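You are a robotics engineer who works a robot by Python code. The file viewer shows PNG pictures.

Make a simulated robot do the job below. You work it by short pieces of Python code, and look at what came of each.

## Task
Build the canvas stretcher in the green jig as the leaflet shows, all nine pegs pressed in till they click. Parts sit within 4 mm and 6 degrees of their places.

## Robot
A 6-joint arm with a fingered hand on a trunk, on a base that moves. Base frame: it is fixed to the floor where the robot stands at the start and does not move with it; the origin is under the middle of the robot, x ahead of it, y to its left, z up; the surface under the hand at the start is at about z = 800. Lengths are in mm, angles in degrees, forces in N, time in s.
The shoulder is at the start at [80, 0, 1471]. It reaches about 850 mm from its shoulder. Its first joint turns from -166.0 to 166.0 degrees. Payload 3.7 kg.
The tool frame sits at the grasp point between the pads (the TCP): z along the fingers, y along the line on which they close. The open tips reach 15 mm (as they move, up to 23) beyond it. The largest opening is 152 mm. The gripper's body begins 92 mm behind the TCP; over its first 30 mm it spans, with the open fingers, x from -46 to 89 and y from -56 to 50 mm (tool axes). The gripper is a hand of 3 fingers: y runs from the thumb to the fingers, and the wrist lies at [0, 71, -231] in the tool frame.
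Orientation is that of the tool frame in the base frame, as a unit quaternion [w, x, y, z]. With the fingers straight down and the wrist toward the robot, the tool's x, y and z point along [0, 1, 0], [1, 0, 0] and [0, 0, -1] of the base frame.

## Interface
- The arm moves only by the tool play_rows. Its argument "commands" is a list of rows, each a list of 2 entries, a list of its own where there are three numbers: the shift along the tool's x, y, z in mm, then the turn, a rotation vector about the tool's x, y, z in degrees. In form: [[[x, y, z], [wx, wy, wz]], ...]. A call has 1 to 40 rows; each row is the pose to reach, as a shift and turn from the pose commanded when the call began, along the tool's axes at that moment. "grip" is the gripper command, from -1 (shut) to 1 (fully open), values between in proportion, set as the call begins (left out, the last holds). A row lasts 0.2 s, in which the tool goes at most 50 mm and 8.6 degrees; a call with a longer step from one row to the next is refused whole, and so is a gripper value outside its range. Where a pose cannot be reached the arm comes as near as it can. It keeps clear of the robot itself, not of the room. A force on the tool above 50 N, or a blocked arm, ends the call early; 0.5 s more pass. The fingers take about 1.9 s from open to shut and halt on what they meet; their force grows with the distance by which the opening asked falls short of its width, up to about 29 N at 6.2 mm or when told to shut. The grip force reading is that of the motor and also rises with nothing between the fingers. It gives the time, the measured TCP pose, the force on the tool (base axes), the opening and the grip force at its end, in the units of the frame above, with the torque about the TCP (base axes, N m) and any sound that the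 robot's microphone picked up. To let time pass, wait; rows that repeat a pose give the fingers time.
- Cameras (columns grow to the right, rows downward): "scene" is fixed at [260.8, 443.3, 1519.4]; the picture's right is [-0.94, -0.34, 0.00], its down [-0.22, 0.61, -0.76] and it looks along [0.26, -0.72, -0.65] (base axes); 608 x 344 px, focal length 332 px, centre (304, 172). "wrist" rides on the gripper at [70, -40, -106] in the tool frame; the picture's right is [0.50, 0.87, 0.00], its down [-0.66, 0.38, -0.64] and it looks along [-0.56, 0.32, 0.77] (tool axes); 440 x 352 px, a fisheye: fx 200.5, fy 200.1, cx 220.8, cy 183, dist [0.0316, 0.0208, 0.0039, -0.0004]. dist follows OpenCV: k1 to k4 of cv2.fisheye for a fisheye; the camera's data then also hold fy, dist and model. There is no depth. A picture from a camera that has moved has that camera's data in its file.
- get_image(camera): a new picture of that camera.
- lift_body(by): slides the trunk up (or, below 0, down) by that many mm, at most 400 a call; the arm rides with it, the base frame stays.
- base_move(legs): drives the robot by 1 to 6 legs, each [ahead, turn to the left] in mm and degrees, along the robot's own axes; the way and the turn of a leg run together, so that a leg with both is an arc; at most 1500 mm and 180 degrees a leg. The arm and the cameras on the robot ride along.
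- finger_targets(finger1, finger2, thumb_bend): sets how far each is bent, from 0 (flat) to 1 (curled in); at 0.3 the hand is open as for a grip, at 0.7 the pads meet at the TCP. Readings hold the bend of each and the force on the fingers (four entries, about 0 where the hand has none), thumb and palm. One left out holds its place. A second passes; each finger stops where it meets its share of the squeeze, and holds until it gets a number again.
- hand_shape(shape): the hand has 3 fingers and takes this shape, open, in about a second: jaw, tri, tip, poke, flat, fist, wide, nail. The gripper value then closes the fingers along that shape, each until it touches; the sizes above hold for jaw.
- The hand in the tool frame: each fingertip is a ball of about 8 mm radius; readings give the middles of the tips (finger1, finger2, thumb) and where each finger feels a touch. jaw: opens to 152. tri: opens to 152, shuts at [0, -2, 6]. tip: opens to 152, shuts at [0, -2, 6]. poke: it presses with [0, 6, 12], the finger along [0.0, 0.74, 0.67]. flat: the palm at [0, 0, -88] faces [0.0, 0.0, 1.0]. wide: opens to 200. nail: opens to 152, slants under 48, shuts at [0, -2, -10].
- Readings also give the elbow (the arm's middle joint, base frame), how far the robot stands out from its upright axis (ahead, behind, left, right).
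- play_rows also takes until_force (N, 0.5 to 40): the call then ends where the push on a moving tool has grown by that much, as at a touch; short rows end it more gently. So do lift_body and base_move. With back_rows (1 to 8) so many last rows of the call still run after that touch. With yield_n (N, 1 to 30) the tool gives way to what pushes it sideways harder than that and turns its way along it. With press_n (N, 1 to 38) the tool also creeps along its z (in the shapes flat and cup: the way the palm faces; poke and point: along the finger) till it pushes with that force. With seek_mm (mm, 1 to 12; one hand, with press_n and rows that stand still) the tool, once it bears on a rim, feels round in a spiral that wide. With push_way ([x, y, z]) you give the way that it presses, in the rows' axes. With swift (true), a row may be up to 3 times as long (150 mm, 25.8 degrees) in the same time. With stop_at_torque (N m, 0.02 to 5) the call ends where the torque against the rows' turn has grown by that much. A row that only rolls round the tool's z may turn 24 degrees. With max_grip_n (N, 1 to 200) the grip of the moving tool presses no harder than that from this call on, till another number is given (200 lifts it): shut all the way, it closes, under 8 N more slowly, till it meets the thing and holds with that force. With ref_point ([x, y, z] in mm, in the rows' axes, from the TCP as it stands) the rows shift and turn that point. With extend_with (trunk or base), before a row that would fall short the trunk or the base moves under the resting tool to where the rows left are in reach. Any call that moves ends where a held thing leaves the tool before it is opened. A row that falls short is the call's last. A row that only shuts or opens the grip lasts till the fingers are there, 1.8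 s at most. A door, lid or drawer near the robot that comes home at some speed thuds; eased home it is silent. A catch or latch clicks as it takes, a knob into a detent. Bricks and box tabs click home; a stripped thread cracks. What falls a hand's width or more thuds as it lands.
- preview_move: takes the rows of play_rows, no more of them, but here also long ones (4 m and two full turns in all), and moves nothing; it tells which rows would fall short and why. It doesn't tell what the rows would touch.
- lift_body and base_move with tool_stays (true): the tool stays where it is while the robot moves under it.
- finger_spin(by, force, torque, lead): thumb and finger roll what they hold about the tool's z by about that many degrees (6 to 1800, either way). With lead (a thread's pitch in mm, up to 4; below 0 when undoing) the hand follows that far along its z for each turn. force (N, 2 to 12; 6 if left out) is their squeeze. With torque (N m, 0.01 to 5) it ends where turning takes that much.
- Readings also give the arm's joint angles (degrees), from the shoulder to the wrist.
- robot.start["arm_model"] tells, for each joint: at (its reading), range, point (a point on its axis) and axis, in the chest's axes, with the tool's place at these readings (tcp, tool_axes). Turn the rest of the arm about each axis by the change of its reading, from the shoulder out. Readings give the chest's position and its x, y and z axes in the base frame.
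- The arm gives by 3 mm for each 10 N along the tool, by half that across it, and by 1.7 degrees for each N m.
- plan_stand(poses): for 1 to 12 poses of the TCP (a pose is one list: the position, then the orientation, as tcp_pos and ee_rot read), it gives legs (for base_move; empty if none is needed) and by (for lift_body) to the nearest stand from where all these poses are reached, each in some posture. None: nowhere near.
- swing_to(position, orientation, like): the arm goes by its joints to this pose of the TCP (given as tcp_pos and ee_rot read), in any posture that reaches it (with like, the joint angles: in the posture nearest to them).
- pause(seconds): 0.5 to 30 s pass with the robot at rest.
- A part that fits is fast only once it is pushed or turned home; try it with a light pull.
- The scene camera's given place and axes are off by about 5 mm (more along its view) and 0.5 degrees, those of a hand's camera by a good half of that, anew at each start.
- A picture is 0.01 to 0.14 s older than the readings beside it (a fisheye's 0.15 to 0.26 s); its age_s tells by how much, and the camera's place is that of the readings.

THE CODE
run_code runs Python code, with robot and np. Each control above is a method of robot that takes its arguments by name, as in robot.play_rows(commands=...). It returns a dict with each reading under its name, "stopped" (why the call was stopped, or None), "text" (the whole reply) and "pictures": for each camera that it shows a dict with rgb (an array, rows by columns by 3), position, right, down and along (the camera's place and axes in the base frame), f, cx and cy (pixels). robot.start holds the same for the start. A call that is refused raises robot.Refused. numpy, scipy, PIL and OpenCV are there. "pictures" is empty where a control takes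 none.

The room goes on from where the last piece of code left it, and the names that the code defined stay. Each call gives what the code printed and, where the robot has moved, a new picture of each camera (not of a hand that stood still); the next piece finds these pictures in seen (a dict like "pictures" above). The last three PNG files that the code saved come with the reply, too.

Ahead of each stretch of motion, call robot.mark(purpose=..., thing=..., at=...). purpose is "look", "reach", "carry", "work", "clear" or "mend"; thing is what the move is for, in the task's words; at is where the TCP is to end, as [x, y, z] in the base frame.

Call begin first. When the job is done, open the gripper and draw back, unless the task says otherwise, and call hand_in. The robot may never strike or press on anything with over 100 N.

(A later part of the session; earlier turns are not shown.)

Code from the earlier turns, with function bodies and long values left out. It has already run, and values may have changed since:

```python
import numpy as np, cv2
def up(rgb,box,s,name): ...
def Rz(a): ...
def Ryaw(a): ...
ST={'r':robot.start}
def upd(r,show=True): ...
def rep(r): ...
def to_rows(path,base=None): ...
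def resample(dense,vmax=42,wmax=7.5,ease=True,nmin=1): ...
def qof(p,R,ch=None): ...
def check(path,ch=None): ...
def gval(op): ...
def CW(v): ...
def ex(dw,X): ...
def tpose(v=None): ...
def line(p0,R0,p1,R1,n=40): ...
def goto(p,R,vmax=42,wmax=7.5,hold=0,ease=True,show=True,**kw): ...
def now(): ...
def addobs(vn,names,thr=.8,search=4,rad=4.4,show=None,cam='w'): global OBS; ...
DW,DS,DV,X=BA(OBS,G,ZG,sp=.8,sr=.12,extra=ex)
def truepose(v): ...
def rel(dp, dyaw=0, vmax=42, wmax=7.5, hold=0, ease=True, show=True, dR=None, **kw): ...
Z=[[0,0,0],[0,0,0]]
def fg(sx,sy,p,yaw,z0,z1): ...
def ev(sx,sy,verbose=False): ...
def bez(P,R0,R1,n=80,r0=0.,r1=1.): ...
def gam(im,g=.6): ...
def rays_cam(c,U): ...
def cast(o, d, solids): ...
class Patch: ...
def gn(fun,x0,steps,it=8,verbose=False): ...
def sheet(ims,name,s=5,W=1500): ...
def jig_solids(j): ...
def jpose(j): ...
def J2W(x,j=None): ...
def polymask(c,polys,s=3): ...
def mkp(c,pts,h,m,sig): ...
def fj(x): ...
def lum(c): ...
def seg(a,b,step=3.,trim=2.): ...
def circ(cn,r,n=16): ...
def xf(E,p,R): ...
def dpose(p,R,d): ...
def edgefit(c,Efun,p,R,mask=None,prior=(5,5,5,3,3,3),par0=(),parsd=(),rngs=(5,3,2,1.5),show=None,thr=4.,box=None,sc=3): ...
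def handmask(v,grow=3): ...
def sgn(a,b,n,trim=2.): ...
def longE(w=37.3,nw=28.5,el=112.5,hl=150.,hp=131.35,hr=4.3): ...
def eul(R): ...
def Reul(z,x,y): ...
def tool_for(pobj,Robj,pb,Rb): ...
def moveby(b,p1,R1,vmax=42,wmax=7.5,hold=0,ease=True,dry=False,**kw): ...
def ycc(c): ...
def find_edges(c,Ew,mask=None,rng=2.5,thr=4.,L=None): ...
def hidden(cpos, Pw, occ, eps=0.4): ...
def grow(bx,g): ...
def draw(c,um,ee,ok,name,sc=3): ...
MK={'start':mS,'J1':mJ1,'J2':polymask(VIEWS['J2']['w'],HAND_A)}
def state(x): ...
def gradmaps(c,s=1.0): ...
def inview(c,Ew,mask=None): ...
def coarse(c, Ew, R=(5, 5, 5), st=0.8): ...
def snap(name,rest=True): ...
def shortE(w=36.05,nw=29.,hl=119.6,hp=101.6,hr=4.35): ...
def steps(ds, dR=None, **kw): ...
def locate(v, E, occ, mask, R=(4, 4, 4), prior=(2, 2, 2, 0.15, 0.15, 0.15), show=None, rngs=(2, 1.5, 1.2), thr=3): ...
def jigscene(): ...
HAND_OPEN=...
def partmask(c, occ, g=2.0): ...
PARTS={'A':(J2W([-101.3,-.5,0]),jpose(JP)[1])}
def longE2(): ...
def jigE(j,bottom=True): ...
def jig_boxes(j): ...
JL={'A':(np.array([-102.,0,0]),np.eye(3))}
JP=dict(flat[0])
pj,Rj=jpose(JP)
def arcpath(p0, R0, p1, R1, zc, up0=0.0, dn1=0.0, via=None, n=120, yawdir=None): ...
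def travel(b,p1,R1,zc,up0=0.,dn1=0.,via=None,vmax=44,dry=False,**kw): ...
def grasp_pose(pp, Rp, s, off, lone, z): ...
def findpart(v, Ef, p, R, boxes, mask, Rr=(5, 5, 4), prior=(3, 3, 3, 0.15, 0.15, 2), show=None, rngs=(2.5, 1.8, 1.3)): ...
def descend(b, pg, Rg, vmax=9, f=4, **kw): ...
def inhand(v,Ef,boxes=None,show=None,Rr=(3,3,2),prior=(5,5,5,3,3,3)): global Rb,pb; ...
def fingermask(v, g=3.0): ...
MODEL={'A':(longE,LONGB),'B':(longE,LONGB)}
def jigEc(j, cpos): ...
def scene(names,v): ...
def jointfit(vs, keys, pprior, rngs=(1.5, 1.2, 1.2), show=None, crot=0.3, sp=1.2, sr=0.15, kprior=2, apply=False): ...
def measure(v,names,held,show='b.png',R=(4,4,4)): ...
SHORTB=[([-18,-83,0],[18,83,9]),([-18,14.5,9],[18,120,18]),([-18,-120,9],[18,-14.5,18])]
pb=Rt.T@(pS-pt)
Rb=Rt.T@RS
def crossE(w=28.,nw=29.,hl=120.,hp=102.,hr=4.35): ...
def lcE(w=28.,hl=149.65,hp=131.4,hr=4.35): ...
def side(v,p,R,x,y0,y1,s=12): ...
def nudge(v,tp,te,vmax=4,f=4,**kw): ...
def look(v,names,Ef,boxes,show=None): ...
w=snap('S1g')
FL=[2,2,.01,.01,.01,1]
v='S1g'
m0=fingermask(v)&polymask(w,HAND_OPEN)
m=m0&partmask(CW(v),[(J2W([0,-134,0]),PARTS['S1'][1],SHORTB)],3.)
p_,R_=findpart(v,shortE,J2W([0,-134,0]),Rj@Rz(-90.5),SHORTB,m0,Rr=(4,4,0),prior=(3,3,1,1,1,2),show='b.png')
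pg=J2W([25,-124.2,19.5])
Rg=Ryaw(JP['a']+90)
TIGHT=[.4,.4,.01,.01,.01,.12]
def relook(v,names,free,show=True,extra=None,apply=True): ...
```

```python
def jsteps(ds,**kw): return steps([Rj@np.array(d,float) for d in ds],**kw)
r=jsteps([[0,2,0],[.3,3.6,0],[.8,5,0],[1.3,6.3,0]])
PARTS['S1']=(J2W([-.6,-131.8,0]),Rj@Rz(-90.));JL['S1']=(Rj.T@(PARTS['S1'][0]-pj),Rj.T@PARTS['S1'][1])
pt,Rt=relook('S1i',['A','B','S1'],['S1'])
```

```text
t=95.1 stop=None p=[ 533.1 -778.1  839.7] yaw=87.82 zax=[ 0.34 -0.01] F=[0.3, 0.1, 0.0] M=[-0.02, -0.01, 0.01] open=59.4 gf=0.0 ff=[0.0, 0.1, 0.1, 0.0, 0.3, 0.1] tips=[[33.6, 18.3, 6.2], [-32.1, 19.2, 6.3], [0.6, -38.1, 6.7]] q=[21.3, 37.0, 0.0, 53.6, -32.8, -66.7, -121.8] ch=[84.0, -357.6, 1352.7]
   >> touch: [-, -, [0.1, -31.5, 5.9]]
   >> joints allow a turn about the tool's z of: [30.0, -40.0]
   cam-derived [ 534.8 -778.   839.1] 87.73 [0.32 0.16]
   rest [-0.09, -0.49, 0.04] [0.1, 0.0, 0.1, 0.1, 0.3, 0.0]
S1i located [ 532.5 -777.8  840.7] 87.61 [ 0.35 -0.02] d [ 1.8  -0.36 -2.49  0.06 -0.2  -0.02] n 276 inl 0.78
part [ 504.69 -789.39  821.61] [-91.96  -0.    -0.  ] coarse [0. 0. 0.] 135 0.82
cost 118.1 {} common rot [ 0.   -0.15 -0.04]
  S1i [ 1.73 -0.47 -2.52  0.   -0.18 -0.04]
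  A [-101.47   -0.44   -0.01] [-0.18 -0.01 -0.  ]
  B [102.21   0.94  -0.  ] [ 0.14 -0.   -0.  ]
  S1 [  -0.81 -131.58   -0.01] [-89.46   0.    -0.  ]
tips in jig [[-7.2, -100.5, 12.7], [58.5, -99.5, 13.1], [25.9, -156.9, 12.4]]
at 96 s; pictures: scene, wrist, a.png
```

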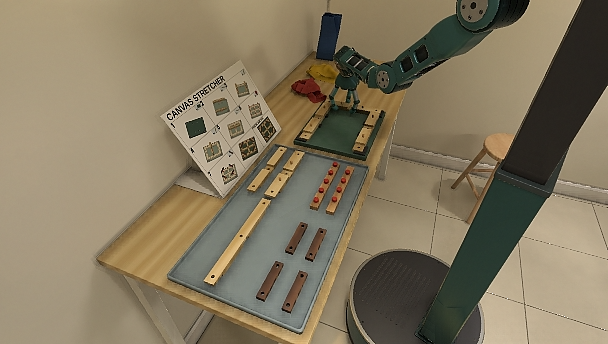

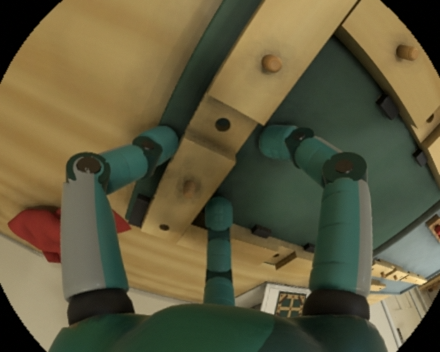

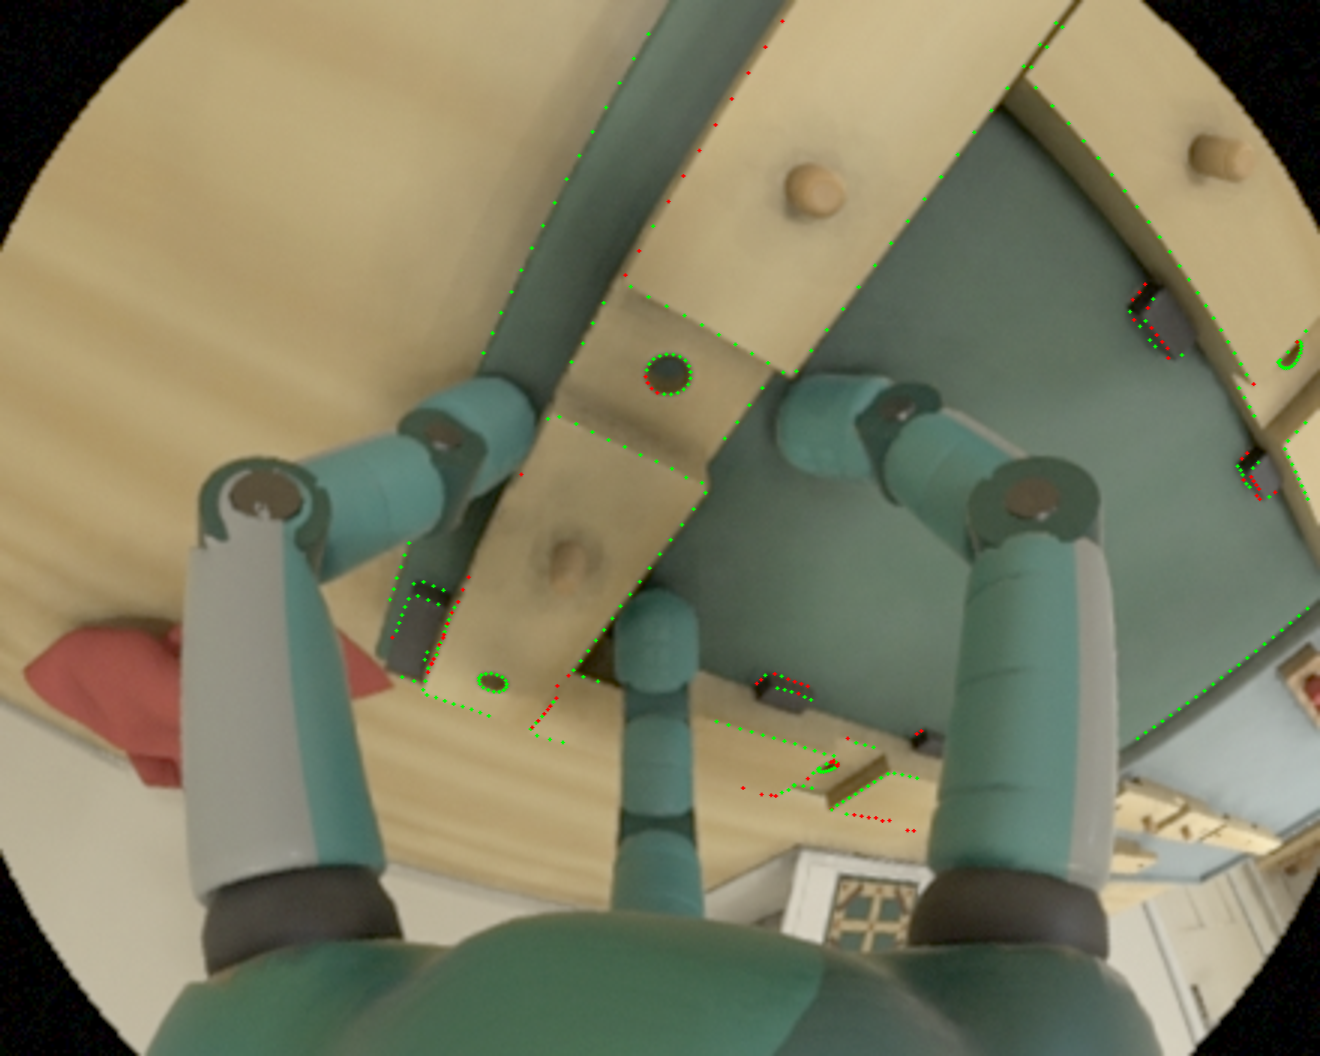

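```python
r=jsteps([[.5,.2,0],[.9,.4,0],[.9,.4,0],[.9,-1.8,0],[.9,-3,3],[.9,-3,12],[.9,-3,28],[.9,-3,44],[.9,-3,52]])
pt,Rt=relook('S1j',['A','B','S1'],['S1'])
```

```text
t=97.9 stop=None p=[ 533.5 -782.3  891.1] yaw=87.82 zax=[ 0.34 -0.01] F=[0.2, 0.4, 0.7] M=[-0.01, -0.01, -0.01] open=59.4 gf=0.1 ff=[0.0, 0.0, 0.0, 0.0, 0.0, 0.0] tips=[[33.6, 18.3, 6.2], [-32.1, 19.2, 6.3], [0.6, -38.1, 6.7]] q=[21.5, 37.4, 0.0, 64.3, -30.8, -76.0, -128.1] ch=[84.0, -357.5, 1352.7]
   >> joints allow a turn about the tool's z of: [50.0, -40.0]
   cam-derived [ 534.4 -780.8  892.3] 87.8 [0.35 0.11]
   rest [-0.01, 0.36, -0.09] [0.0, 0.0, 0.0, 0.0, 0.0, 0.1]
S1j located [ 533.5 -781.   892.8] 87.64 [ 0.34 -0.05] d [ 1.2  -0.08 -0.87  0.09 -0.22  0.04] n 479 inl 0.84
part [ 504.88 -788.64  821.6 ] [-92.4   0.   -0. ] coarse [0.8 0.8 0. ] 143 0.83
cost 132.8 {} common rot [-0.04 -0.26  0.  ]
  S1j [ 1.72 -0.71 -1.42 -0.05 -0.32  0.  ]
  A [-101.82   -0.75   -0.01] [-0.23 -0.01 -0.  ]
  B [102.15   0.84  -0.  ] [ 0.09 -0.   -0.  ]
  S1 [  -1.2  -130.82   -0.01] [-89.95  -0.    -0.  ]
tips in jig [[-6.6, -103.7, 64.9], [59.1, -102.7, 65.4], [26.4, -160.1, 64.7]]
at 98 s; pictures: scene, wrist, a.png
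```

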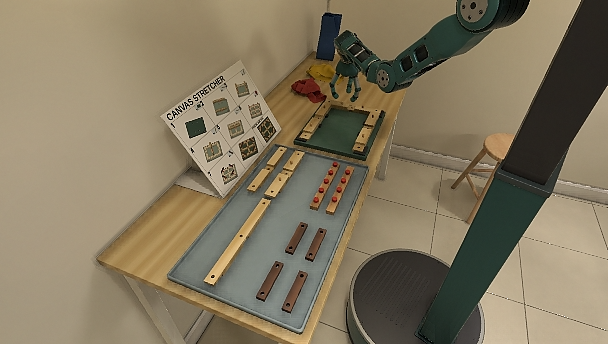

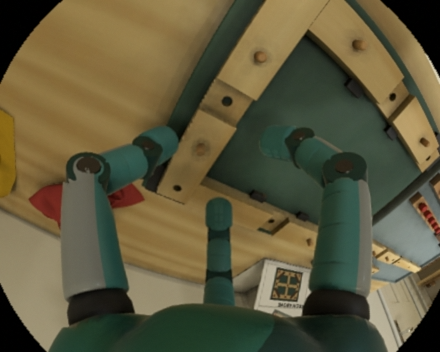

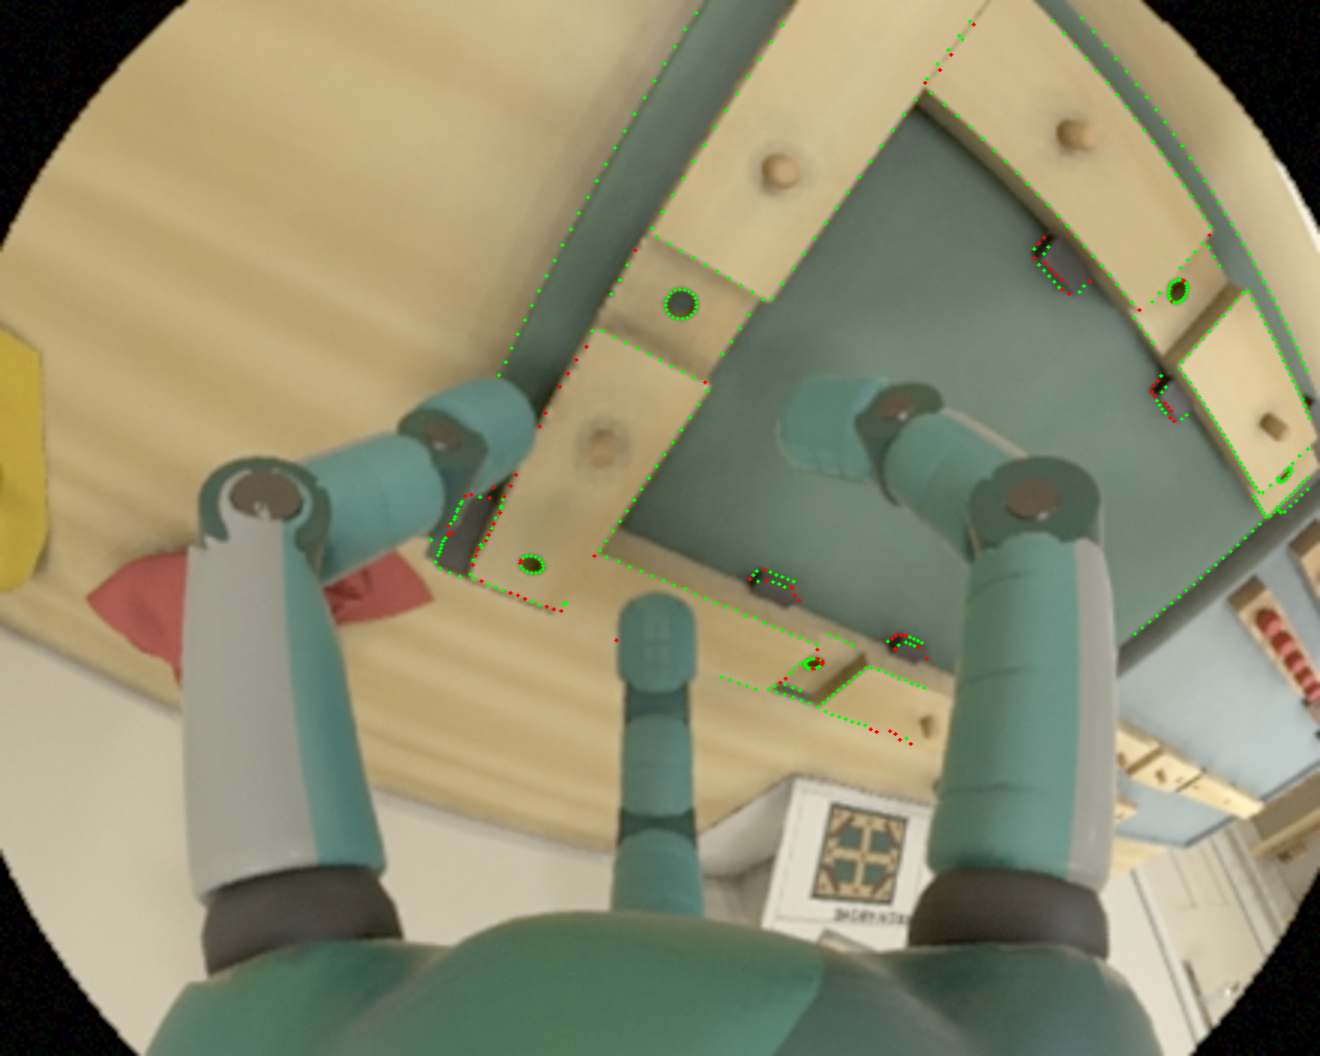

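```python
JL['A']=(np.array([-101.55,-.2,0]),Rz(-.15));JL['B']=(np.array([102.15,.6,0]),Rz(.1));JL['S1']=(np.array([-.7,-130.9,0]),Rz(-89.8))
def sync():
    for k in JL: PARTS[k]=(J2W(JL[k][0]),Rj@JL[k][1])
sync()
pS=np.array([610.3,-316.,806.5]);RS=Rz(-2.37)
pg,Rg=grasp_pose(pS,RS,43,12,'th',858);print(pg,qof(pg,Rg),qof(pg-[0,0,35],Rg))
b=truepose('S1j');path=resample(arcpath(*b,pg,Rg,893),44,7.5);check(path)
pv=robot.preview_move(commands=to_rows(path,b))['text'];print(pv)
if pv.startswith('every row'):
    robot.mark(purpose='reach',thing='second short bar',at=[600,-273,823])
    r=upd(robot.play_rows(commands=to_rows(path,b),grip=gval(68)));now()
    w=snap('S2a');mh=polymask(w,HAND_OPEN)
    pS,RS=findpart('S2a',shortE,pS,RS,SHORTB,mh,show='b.png')
```

```text
[ 600.08842244 -272.54055127  858.        ] [ -36.7557114    16.20351573    0.           93.16525924  -13.1296122   -71.4967113  -160.52052637] [ -36.75529664   15.35611032    0.           86.74595245  -13.81557227  -64.42944297 -158.69555498]
rows 15 min joint margin 11.1 max reach 538.2
every row is in reach
fingertips at the last pose, as now bent (base frame): [[581.0, -305.0, 851.0], [583.0, -240.0, 851.0], [639.0, -275.0, 851.0]]
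t=101.8 stop=None p=[ 601.3 -274.2  856.4] yaw=177.57 zax=[-0.33 -0.16] F=[-1.5, 0.4, -0.1] M=[-0.04, -0.01, -0.02] open=67.2 gf=0.1 ff=[0.0, 0.0, 0.0, 0.0, 0.0, 0.0] tips=[[36.3, 21.2, 5.8], [-35.5, 20.9, 6.4], [0.2, -42.4, 7.2]] q=[-36.5, 16.6, 0.0, 92.1, -13.1, -71.2, -160.6] ch=[84.1, -357.5, 1352.7]
   >> joints allow a turn about the tool's z of: [100.0, -10.0]
   cam-derived [ 603.9 -273.5  857.7] 177.47 [-0.39 -0.16]
part [ 612.3  -316.47  807.25] [-2.39  0.02 -0.04] coarse [ 2.2 -1.   1.6] 145 0.97
at 102 s; pictures: scene, wrist, b.png
```

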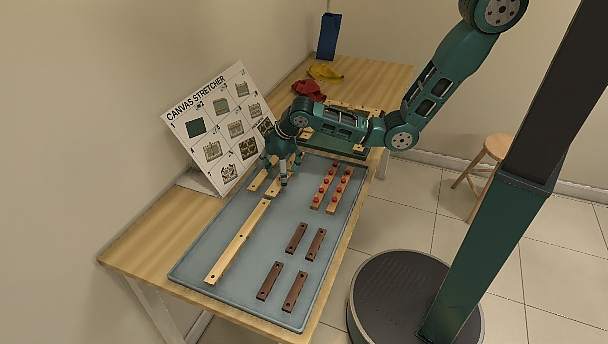

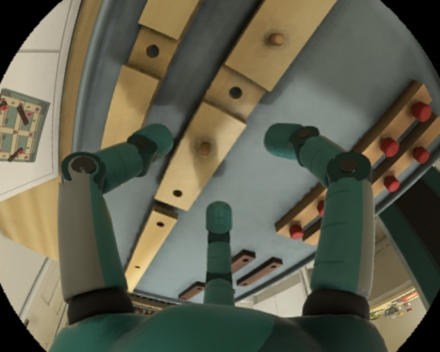

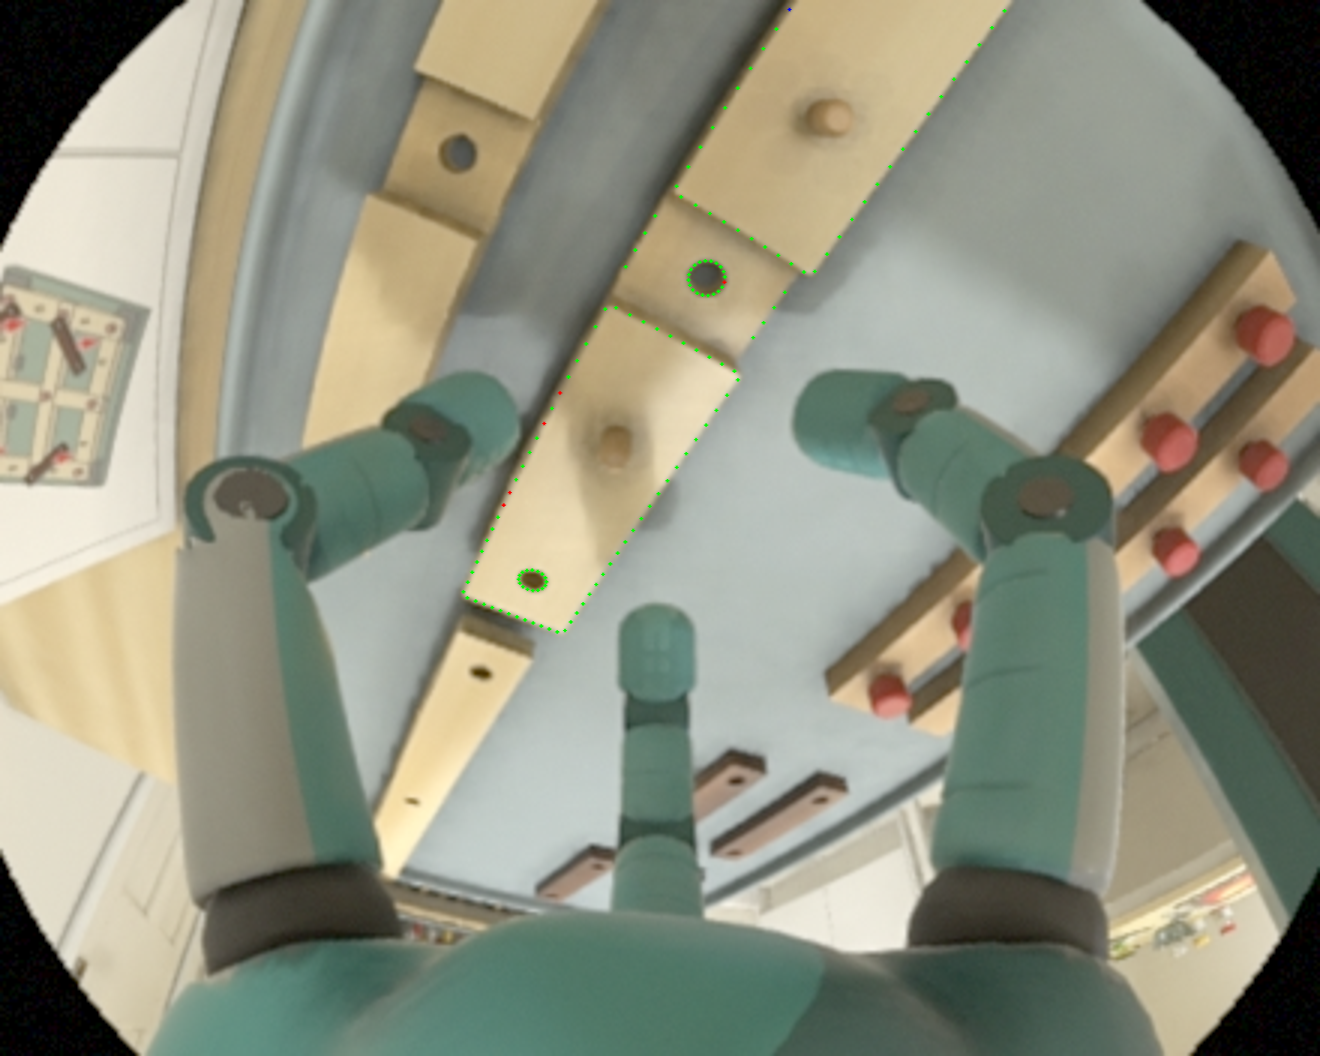

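```python
def pick(v,pP,RP,s,off,lone,Ef,boxes,zt=17.0,n=18,g=20):
    global pb,Rb
    pg,Rg=grasp_pose(pP,RP,s,off,lone,pP[2]+zt);print(pg)
    r=descend(tpose(v),pg,Rg,vmax=5)
    if r['stopped'] is not None: return False
    r=upd(robot.play_rows(commands=[Z,Z,Z],grip=gval(g),max_grip_n=n),False)
    snap(v+'_g');rep(ST['r'])
    pb=Rg.T@(pP-pg);Rb=Rg.T@RP
    inhand(v+'_g',Ef,boxes,Rr=(4,4,3));inhand(v+'_g',Ef,boxes,show='a.png')
    f=ST['r']['finger forces'];return min(f[0],f[1],f[4])>3
ok=pick('S2a',pS,RS,43,12,'th',shortE,SHORTB)
if ok:
    p1,R1=tool_for(J2W([1.5,133.2,22]),Rj@Reul(-90+.2,1.3,0),pb,Rb)
    b=tpose('S2a_g');path=resample(arcpath(*b,p1,R1,895,up0=30),42,7.5);check(path)
    pv=robot.preview_move(commands=to_rows(path,b))['text'];print(pv)
    if pv.startswith('every row'):
        robot.mark(purpose='carry',thing='second short bar',at=[561,-516,838])
        r=upd(robot.play_rows(commands=to_rows(path,b)));now()
        pt,Rt=look('S2c',['A','B','S1'],shortE,SHORTB,show='a.png')
```

```text
[ 602.10205036 -273.00222392  824.25255337]
t=104.2 stop=None p=[ 598.8 -272.8  823.2] yaw=177.89 zax=[0.17 0.16] F=[-0.3, 0.2, -0.4] M=[0.03, 0.0, 0.01] open=67.2 gf=0.0 ff=[0.1, 0.0, 0.1, 0.1, 0.0, 0.0] tips=[[36.3, 21.2, 5.8], [-35.5, 20.9, 6.4], [0.2, -42.4, 7.2]] q=[-36.8, 15.2, 0.0, 87.0, -13.7, -64.3, -158.9] ch=[84.0, -357.4, 1352.7]
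   >> joints allow a turn about the tool's z of: [330.0, -10.0]
   cam-derived [ 600.2 -270.8  824.1] 177.91 [0.12 0.09]
t=106.2 stop=None p=[ 598.6 -272.8  823.3] yaw=177.89 zax=[0.17 0.16] F=[0.0, -0.4, -0.3] M=[0.03, 0.01, 0.01] open=43.5 gf=18.2 ff=[12.2, 11.7, 0.0, 0.0, 23.6, 0.0] tips=[[19.1, 11.4, 3.9], [-19.4, 11.3, 3.7], [0.1, -36.1, 6.4]] q=[-36.8, 15.1, 0.0, 87.1, -13.7, -64.3, -158.9] ch=[84.0, -357.4, 1352.7]
   >> mean force: [0.39, -0.05, 0.11]
   >> touch: [[19.5, 6.1, 7.3], [-18.9, 4.6, 7.2], [-0.1, -31.3, 6.6]]
in hand [ 44.55 -11.92  17.3 ] [179.53  -0.13   2.23] 129 0.91
in hand [ 44.55 -11.9   17.31] [179.53  -0.13   2.27] 129 0.91
rows 15 min joint margin 11.7 max reach 482.2
every row is in reach
fingertips at the last pose, as now bent (base frame): [[543.0, -504.0, 856.0], [581.0, -505.0, 857.0], [561.0, -551.0, 855.0]]
t=109.7 stop=None p=[ 562.2 -515.8  859.4] yaw=88.03 zax=[ 1.22 -2.08] F=[-0.3, -0.6, -1.0] M=[0.0, -0.04, -0.02] open=44.9 gf=18.0 ff=[12.9, 12.6, 0.0, 0.0, 25.7, 0.0] tips=[[19.1, 11.4, 3.9], [-19.4, 11.3, 3.7], [-0.2, -34.7, 6.3]] q=[-12.2, 18.8, 0.0, 88.9, -42.2, -98.6, -105.1] ch=[84.2, -357.5, 1352.7]
   >> touch: [[18.8, 5.3, 5.3], [-18.2, 5.3, 6.8], [-0.1, -29.6, 6.0]]
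   >> joints allow a turn about the tool's z of: [30.0, -60.0]
   cam-derived [ 562.7 -514.7  861.6] 88.02 [ 1.31 -2.03]
   rest [0.52, -0.45, -0.41] [0.02, -0.01, 0.01] [12.7, 12.9, 0.0, 0.1, 25.6, 0.0]
in hand [ 44.37 -11.81  17.7 ] [179.45   0.06   1.71] 124 0.81
in hand [ 44.37 -11.81  17.7 ] [179.45   0.06   1.7 ] 124 0.81
S2c located [ 562.2 -514.6  862.2] 87.96 [ 1.4  -2.07] d [ 0.26 -0.28 -0.64 -0.07 -0.12  0.09] n 153 inl 0.97
part in jig [  0.89 132.69  22.15] [-90.07   1.55  -0.32]
at 110 s; pictures: scene, wrist, a.png, b.png
```

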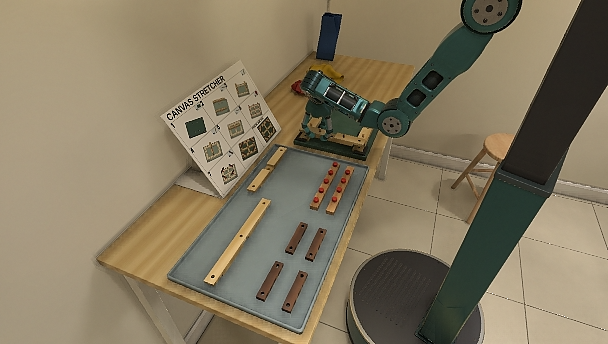

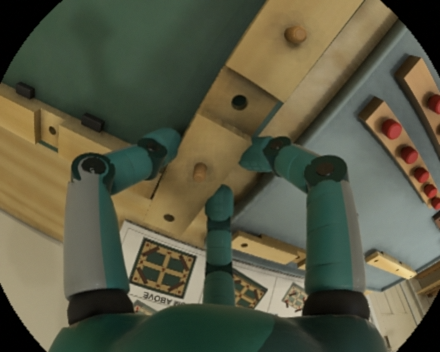

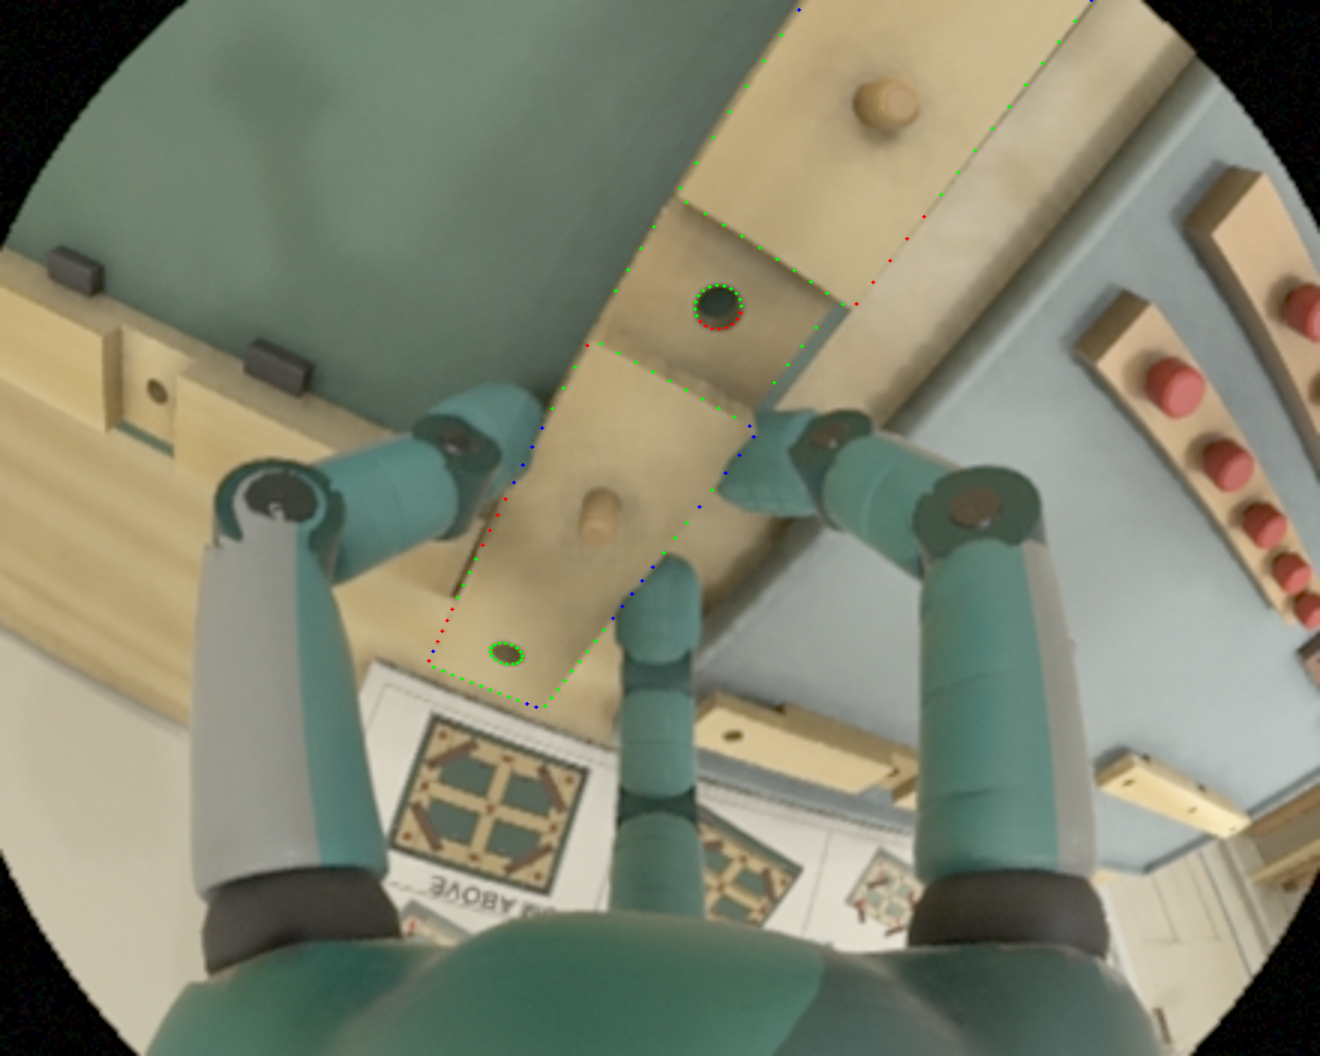

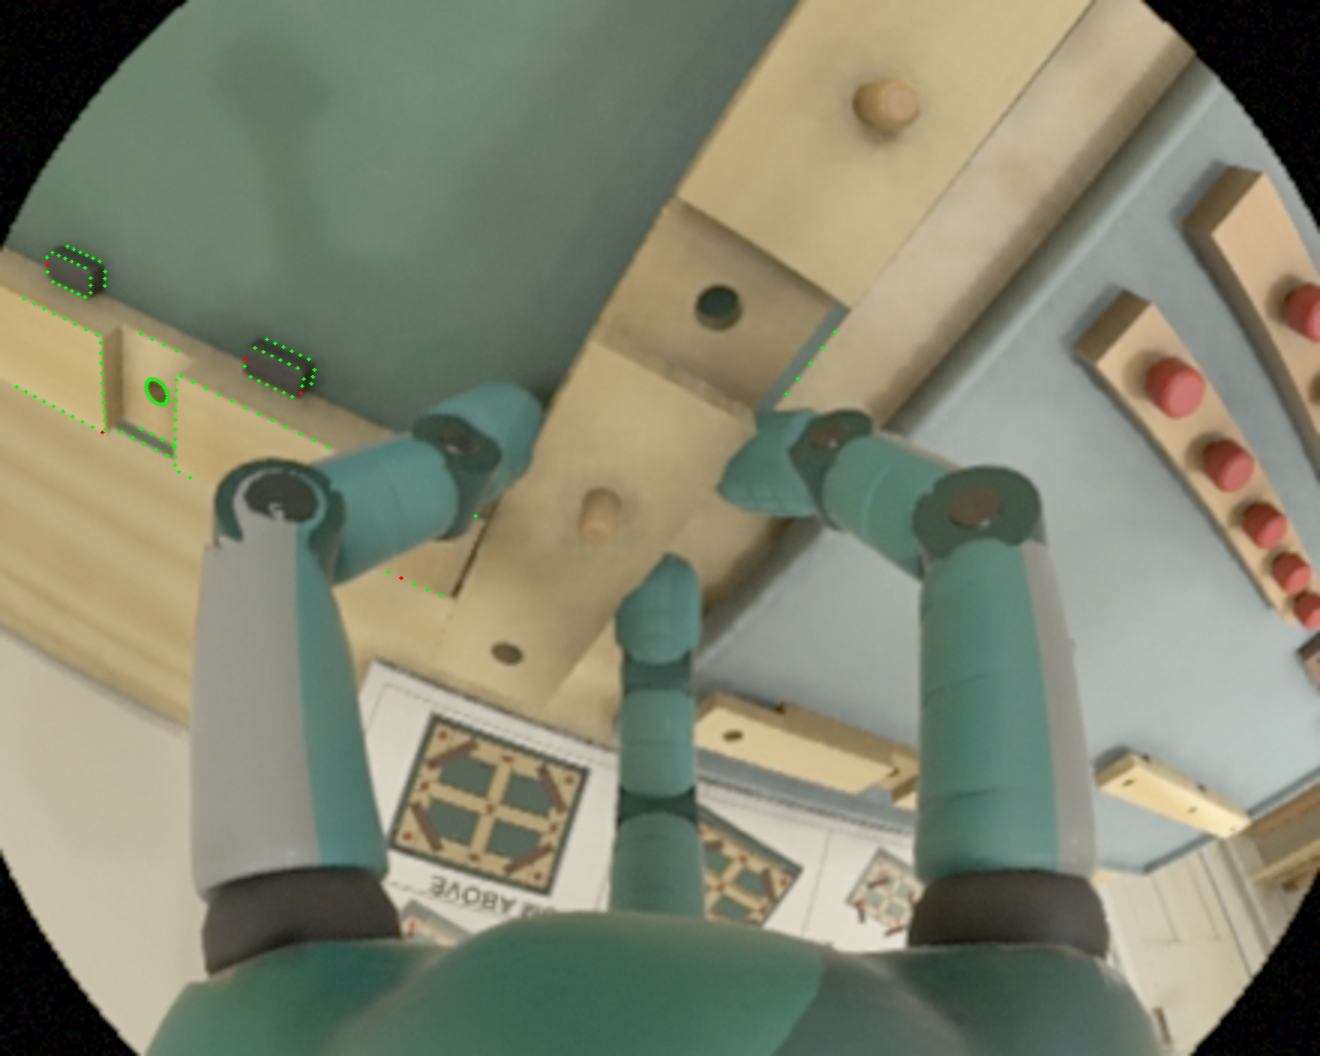

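```python
r=nudge('S2c',[1.9,133.4,9.3],[-89.8,1.9,0])
pt,Rt=look('S2d',['A','B','S1'],shortE,SHORTB)
```

```text
shift [  0.9   0.8 -12.5] reach 487.0
t=111.5 stop=None p=[ 562.1 -514.6  847.4] yaw=88.14 zax=[ 1.69 -1.97] F=[-0.5, 0.8, -1.2] M=[0.02, -0.04, -0.01] open=44.9 gf=18.4 ff=[13.0, 12.6, 0.0, 0.0, 25.6, 0.0] tips=[[19.1, 11.4, 3.9], [-19.4, 11.3, 3.7], [-0.2, -34.7, 6.3]] q=[-12.2, 18.3, 0.0, 87.0, -41.8, -96.4, -103.1] ch=[84.2, -357.4, 1352.7]
   >> touch: [[18.9, 6.4, 5.7], [-18.7, 5.2, 7.5], [0.4, -30.6, 6.0]]
   >> joints allow a turn about the tool's z of: [30.0, -60.0]
   cam-derived [ 563.3 -512.8  848.6] 88.14 [ 1.88 -1.89]
   rest [0.19, -0.09, -0.7] [0.01, -0.05, 0.02] [12.8, 12.9, 0.0, 0.0, 25.7, 0.0]
in hand [ 44.47 -11.87  17.36] [179.46  -0.09   1.58] 123 0.9
in hand [ 44.47 -11.87  17.36] [179.46  -0.09   1.58] 123 0.9
S2d located [ 563.4 -514.2  849.6] 87.96 [ 1.85 -1.92] d [-1.11  0.33 -0.98  0.05 -0.12  0.13] n 162 inl 0.98
part in jig [  2.18 133.07   9.59] [-90.05   1.84  -0.26]
at 112 s; pictures: scene, wrist, b.png
```

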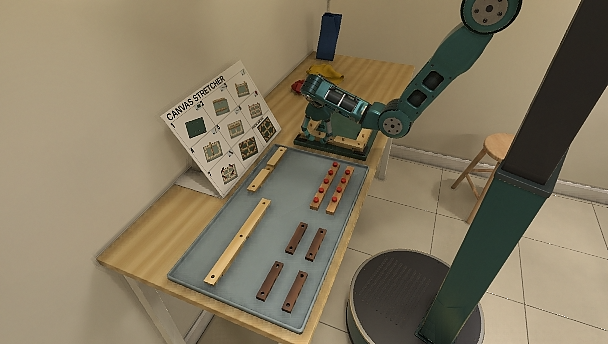

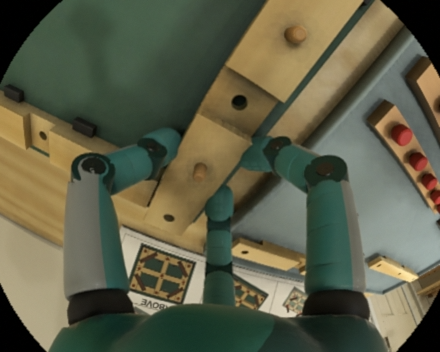

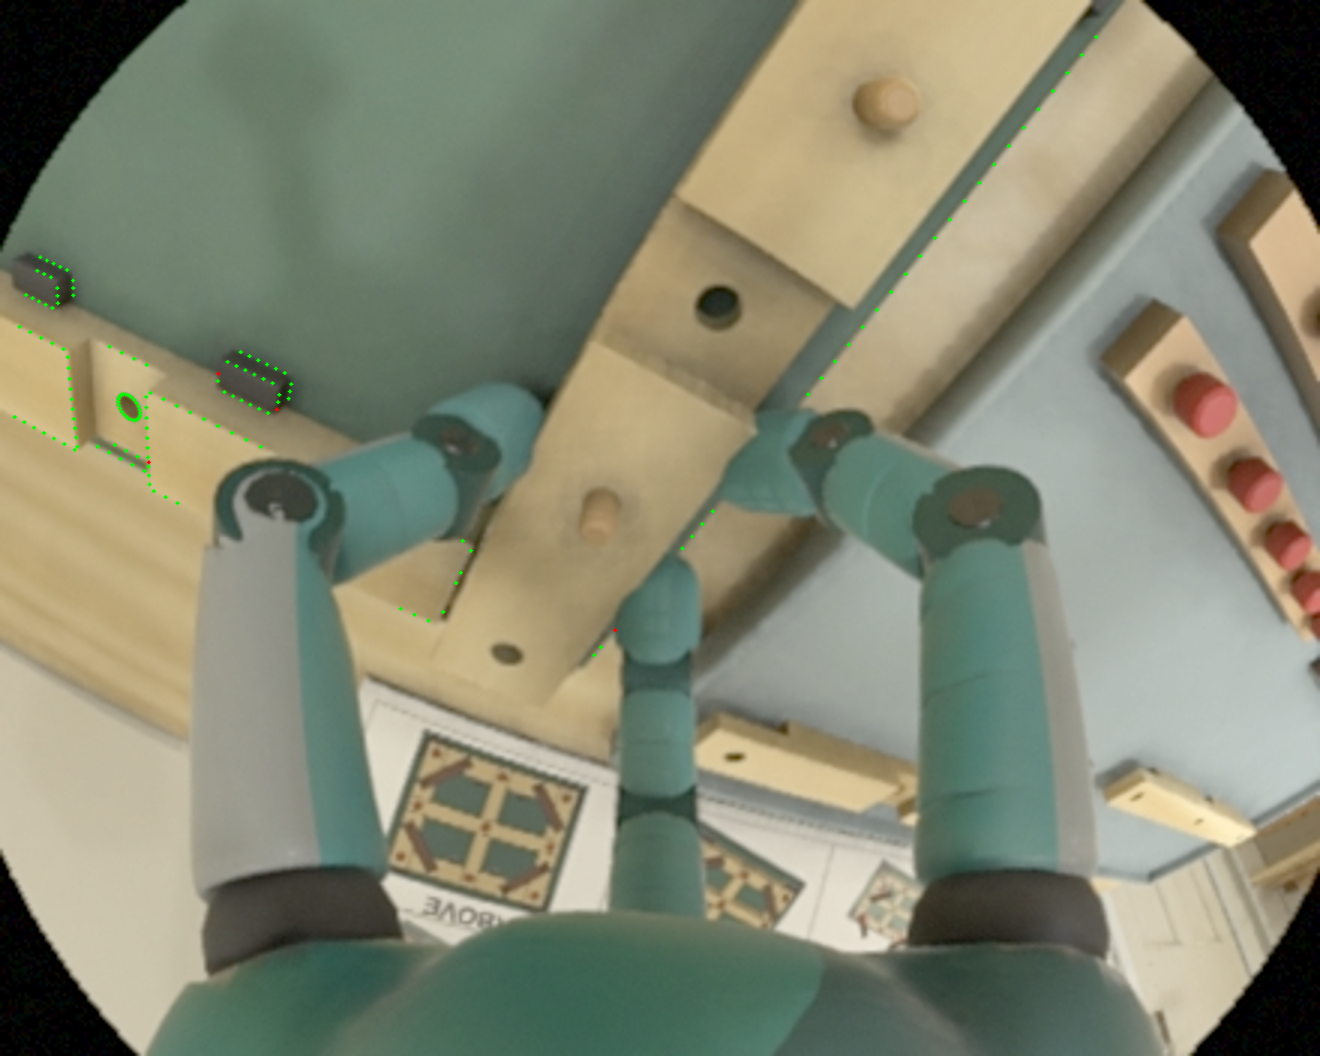

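```python
import inspect
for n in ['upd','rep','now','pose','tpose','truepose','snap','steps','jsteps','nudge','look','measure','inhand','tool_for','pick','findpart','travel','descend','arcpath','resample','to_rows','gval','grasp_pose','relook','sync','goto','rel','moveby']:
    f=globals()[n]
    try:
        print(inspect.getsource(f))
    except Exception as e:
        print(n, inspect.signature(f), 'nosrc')
```

```text
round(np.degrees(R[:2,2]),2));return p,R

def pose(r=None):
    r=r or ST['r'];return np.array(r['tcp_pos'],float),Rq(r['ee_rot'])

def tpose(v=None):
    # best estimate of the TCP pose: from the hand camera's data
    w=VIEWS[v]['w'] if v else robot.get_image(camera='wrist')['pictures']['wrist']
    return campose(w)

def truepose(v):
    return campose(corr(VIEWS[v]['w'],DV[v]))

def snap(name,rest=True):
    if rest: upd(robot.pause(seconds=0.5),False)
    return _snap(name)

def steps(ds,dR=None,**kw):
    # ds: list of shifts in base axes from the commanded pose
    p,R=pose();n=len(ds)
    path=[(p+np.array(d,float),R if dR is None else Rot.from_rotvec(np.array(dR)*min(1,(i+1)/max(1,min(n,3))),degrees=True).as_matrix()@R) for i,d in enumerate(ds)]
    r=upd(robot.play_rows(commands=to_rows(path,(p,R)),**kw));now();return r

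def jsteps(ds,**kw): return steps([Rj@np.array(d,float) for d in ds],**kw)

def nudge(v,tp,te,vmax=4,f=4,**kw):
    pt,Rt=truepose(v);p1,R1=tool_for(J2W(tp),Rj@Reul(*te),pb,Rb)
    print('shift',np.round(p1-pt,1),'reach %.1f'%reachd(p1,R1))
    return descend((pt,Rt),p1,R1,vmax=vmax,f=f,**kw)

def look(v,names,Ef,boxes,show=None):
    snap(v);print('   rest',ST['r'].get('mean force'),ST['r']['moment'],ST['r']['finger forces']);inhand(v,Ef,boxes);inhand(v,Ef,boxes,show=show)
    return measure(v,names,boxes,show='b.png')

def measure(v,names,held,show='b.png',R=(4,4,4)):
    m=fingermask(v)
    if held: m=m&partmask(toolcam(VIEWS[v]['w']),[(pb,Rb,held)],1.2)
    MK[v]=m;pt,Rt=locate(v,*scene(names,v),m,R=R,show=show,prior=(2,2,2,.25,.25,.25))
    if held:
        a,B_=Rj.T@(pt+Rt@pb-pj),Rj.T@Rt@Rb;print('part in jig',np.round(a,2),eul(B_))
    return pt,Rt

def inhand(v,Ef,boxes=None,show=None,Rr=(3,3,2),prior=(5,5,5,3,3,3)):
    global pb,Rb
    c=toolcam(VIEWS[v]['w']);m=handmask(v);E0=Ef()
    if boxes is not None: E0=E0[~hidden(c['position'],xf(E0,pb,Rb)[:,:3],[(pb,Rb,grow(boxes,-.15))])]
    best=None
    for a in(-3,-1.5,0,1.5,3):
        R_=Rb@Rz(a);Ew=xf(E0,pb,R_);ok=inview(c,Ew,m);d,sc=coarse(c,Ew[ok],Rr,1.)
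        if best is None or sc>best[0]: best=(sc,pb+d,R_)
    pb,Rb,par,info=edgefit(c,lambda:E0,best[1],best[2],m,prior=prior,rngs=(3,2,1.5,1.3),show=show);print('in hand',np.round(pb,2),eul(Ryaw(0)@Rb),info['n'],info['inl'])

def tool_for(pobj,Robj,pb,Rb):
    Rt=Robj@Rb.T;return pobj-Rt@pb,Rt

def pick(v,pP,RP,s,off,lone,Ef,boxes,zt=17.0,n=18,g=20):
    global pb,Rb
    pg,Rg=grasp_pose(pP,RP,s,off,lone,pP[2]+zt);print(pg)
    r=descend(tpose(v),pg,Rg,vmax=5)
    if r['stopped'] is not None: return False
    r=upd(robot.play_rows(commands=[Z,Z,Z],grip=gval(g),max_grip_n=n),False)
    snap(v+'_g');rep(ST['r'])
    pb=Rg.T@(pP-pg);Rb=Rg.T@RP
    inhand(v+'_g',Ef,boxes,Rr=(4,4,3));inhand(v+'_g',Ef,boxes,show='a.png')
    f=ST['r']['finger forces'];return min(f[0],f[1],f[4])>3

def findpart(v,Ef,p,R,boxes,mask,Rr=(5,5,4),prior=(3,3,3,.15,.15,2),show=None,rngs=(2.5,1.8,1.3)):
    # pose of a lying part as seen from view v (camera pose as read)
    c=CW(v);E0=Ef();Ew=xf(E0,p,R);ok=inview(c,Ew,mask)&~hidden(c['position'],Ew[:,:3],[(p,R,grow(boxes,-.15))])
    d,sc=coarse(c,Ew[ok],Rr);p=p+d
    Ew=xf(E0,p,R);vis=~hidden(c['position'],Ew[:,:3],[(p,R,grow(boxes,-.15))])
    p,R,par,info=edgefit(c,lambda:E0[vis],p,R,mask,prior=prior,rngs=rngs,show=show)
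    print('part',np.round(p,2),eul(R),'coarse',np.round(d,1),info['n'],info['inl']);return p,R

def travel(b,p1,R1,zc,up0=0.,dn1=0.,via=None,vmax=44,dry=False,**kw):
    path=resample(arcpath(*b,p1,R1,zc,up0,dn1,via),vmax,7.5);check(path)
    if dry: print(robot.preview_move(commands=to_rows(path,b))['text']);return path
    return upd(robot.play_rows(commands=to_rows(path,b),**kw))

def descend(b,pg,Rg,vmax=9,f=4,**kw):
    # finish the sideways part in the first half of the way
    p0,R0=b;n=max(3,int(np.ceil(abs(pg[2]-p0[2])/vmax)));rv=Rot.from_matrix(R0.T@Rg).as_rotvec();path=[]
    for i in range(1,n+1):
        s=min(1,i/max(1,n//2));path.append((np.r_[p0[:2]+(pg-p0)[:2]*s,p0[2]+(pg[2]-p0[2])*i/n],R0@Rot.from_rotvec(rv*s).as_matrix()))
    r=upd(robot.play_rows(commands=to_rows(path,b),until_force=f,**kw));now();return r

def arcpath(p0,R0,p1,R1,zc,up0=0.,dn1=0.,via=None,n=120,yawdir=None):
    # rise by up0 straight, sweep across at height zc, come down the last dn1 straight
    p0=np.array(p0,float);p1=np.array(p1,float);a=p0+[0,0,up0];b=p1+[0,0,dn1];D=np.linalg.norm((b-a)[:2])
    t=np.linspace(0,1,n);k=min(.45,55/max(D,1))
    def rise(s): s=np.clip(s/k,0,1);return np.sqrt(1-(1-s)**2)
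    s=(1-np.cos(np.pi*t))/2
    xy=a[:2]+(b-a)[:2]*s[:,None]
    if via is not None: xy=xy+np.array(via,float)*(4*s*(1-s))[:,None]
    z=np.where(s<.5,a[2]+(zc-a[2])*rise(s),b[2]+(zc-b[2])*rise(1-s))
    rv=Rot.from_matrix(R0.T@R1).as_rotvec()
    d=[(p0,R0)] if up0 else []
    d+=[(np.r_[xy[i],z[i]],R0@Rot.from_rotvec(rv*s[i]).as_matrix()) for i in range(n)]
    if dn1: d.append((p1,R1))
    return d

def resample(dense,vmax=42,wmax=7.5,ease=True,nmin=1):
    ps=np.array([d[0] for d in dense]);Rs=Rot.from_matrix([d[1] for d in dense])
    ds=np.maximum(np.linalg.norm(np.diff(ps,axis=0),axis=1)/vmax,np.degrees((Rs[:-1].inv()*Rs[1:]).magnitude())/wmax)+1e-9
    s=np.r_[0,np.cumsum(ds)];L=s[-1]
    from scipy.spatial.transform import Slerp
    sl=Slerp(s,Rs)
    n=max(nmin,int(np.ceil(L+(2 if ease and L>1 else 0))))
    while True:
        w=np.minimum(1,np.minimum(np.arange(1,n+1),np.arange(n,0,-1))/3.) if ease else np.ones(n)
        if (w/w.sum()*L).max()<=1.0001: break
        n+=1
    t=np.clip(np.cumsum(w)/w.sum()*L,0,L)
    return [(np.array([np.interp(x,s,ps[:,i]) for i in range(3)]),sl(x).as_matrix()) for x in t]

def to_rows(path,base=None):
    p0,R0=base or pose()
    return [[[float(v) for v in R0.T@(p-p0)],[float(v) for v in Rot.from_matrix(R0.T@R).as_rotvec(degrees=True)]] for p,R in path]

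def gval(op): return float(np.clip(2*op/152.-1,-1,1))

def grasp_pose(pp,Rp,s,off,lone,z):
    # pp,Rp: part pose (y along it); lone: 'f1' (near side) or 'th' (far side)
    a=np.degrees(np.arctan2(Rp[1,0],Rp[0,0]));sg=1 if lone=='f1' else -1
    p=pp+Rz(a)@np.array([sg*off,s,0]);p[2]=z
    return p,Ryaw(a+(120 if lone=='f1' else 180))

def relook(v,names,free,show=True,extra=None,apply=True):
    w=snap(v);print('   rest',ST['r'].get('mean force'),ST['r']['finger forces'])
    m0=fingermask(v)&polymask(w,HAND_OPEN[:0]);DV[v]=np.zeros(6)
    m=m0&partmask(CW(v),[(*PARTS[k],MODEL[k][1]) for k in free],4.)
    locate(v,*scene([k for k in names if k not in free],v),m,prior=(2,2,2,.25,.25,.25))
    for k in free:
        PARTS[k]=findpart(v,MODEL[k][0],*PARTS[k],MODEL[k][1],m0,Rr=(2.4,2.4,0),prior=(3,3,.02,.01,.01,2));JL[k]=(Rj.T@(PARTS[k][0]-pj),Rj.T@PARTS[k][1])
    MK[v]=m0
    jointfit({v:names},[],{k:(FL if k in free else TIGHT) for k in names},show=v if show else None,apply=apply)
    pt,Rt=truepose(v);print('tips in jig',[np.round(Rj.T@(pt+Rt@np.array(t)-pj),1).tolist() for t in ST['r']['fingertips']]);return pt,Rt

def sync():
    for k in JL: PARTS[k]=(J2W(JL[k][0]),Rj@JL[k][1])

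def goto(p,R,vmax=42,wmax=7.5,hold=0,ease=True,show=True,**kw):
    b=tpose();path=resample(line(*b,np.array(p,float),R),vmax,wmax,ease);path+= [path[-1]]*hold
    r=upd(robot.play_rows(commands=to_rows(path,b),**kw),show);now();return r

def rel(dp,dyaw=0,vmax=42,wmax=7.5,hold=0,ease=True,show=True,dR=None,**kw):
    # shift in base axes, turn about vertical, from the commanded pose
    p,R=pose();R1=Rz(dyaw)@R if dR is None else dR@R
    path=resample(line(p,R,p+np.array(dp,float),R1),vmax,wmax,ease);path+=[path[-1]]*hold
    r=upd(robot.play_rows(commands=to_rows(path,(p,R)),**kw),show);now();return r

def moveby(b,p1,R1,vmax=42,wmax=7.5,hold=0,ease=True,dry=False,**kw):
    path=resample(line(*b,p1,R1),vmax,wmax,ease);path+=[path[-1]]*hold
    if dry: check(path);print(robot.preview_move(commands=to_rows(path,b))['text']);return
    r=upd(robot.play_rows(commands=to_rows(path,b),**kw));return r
at 112 s; pictures: none, as the robot has not moved
```

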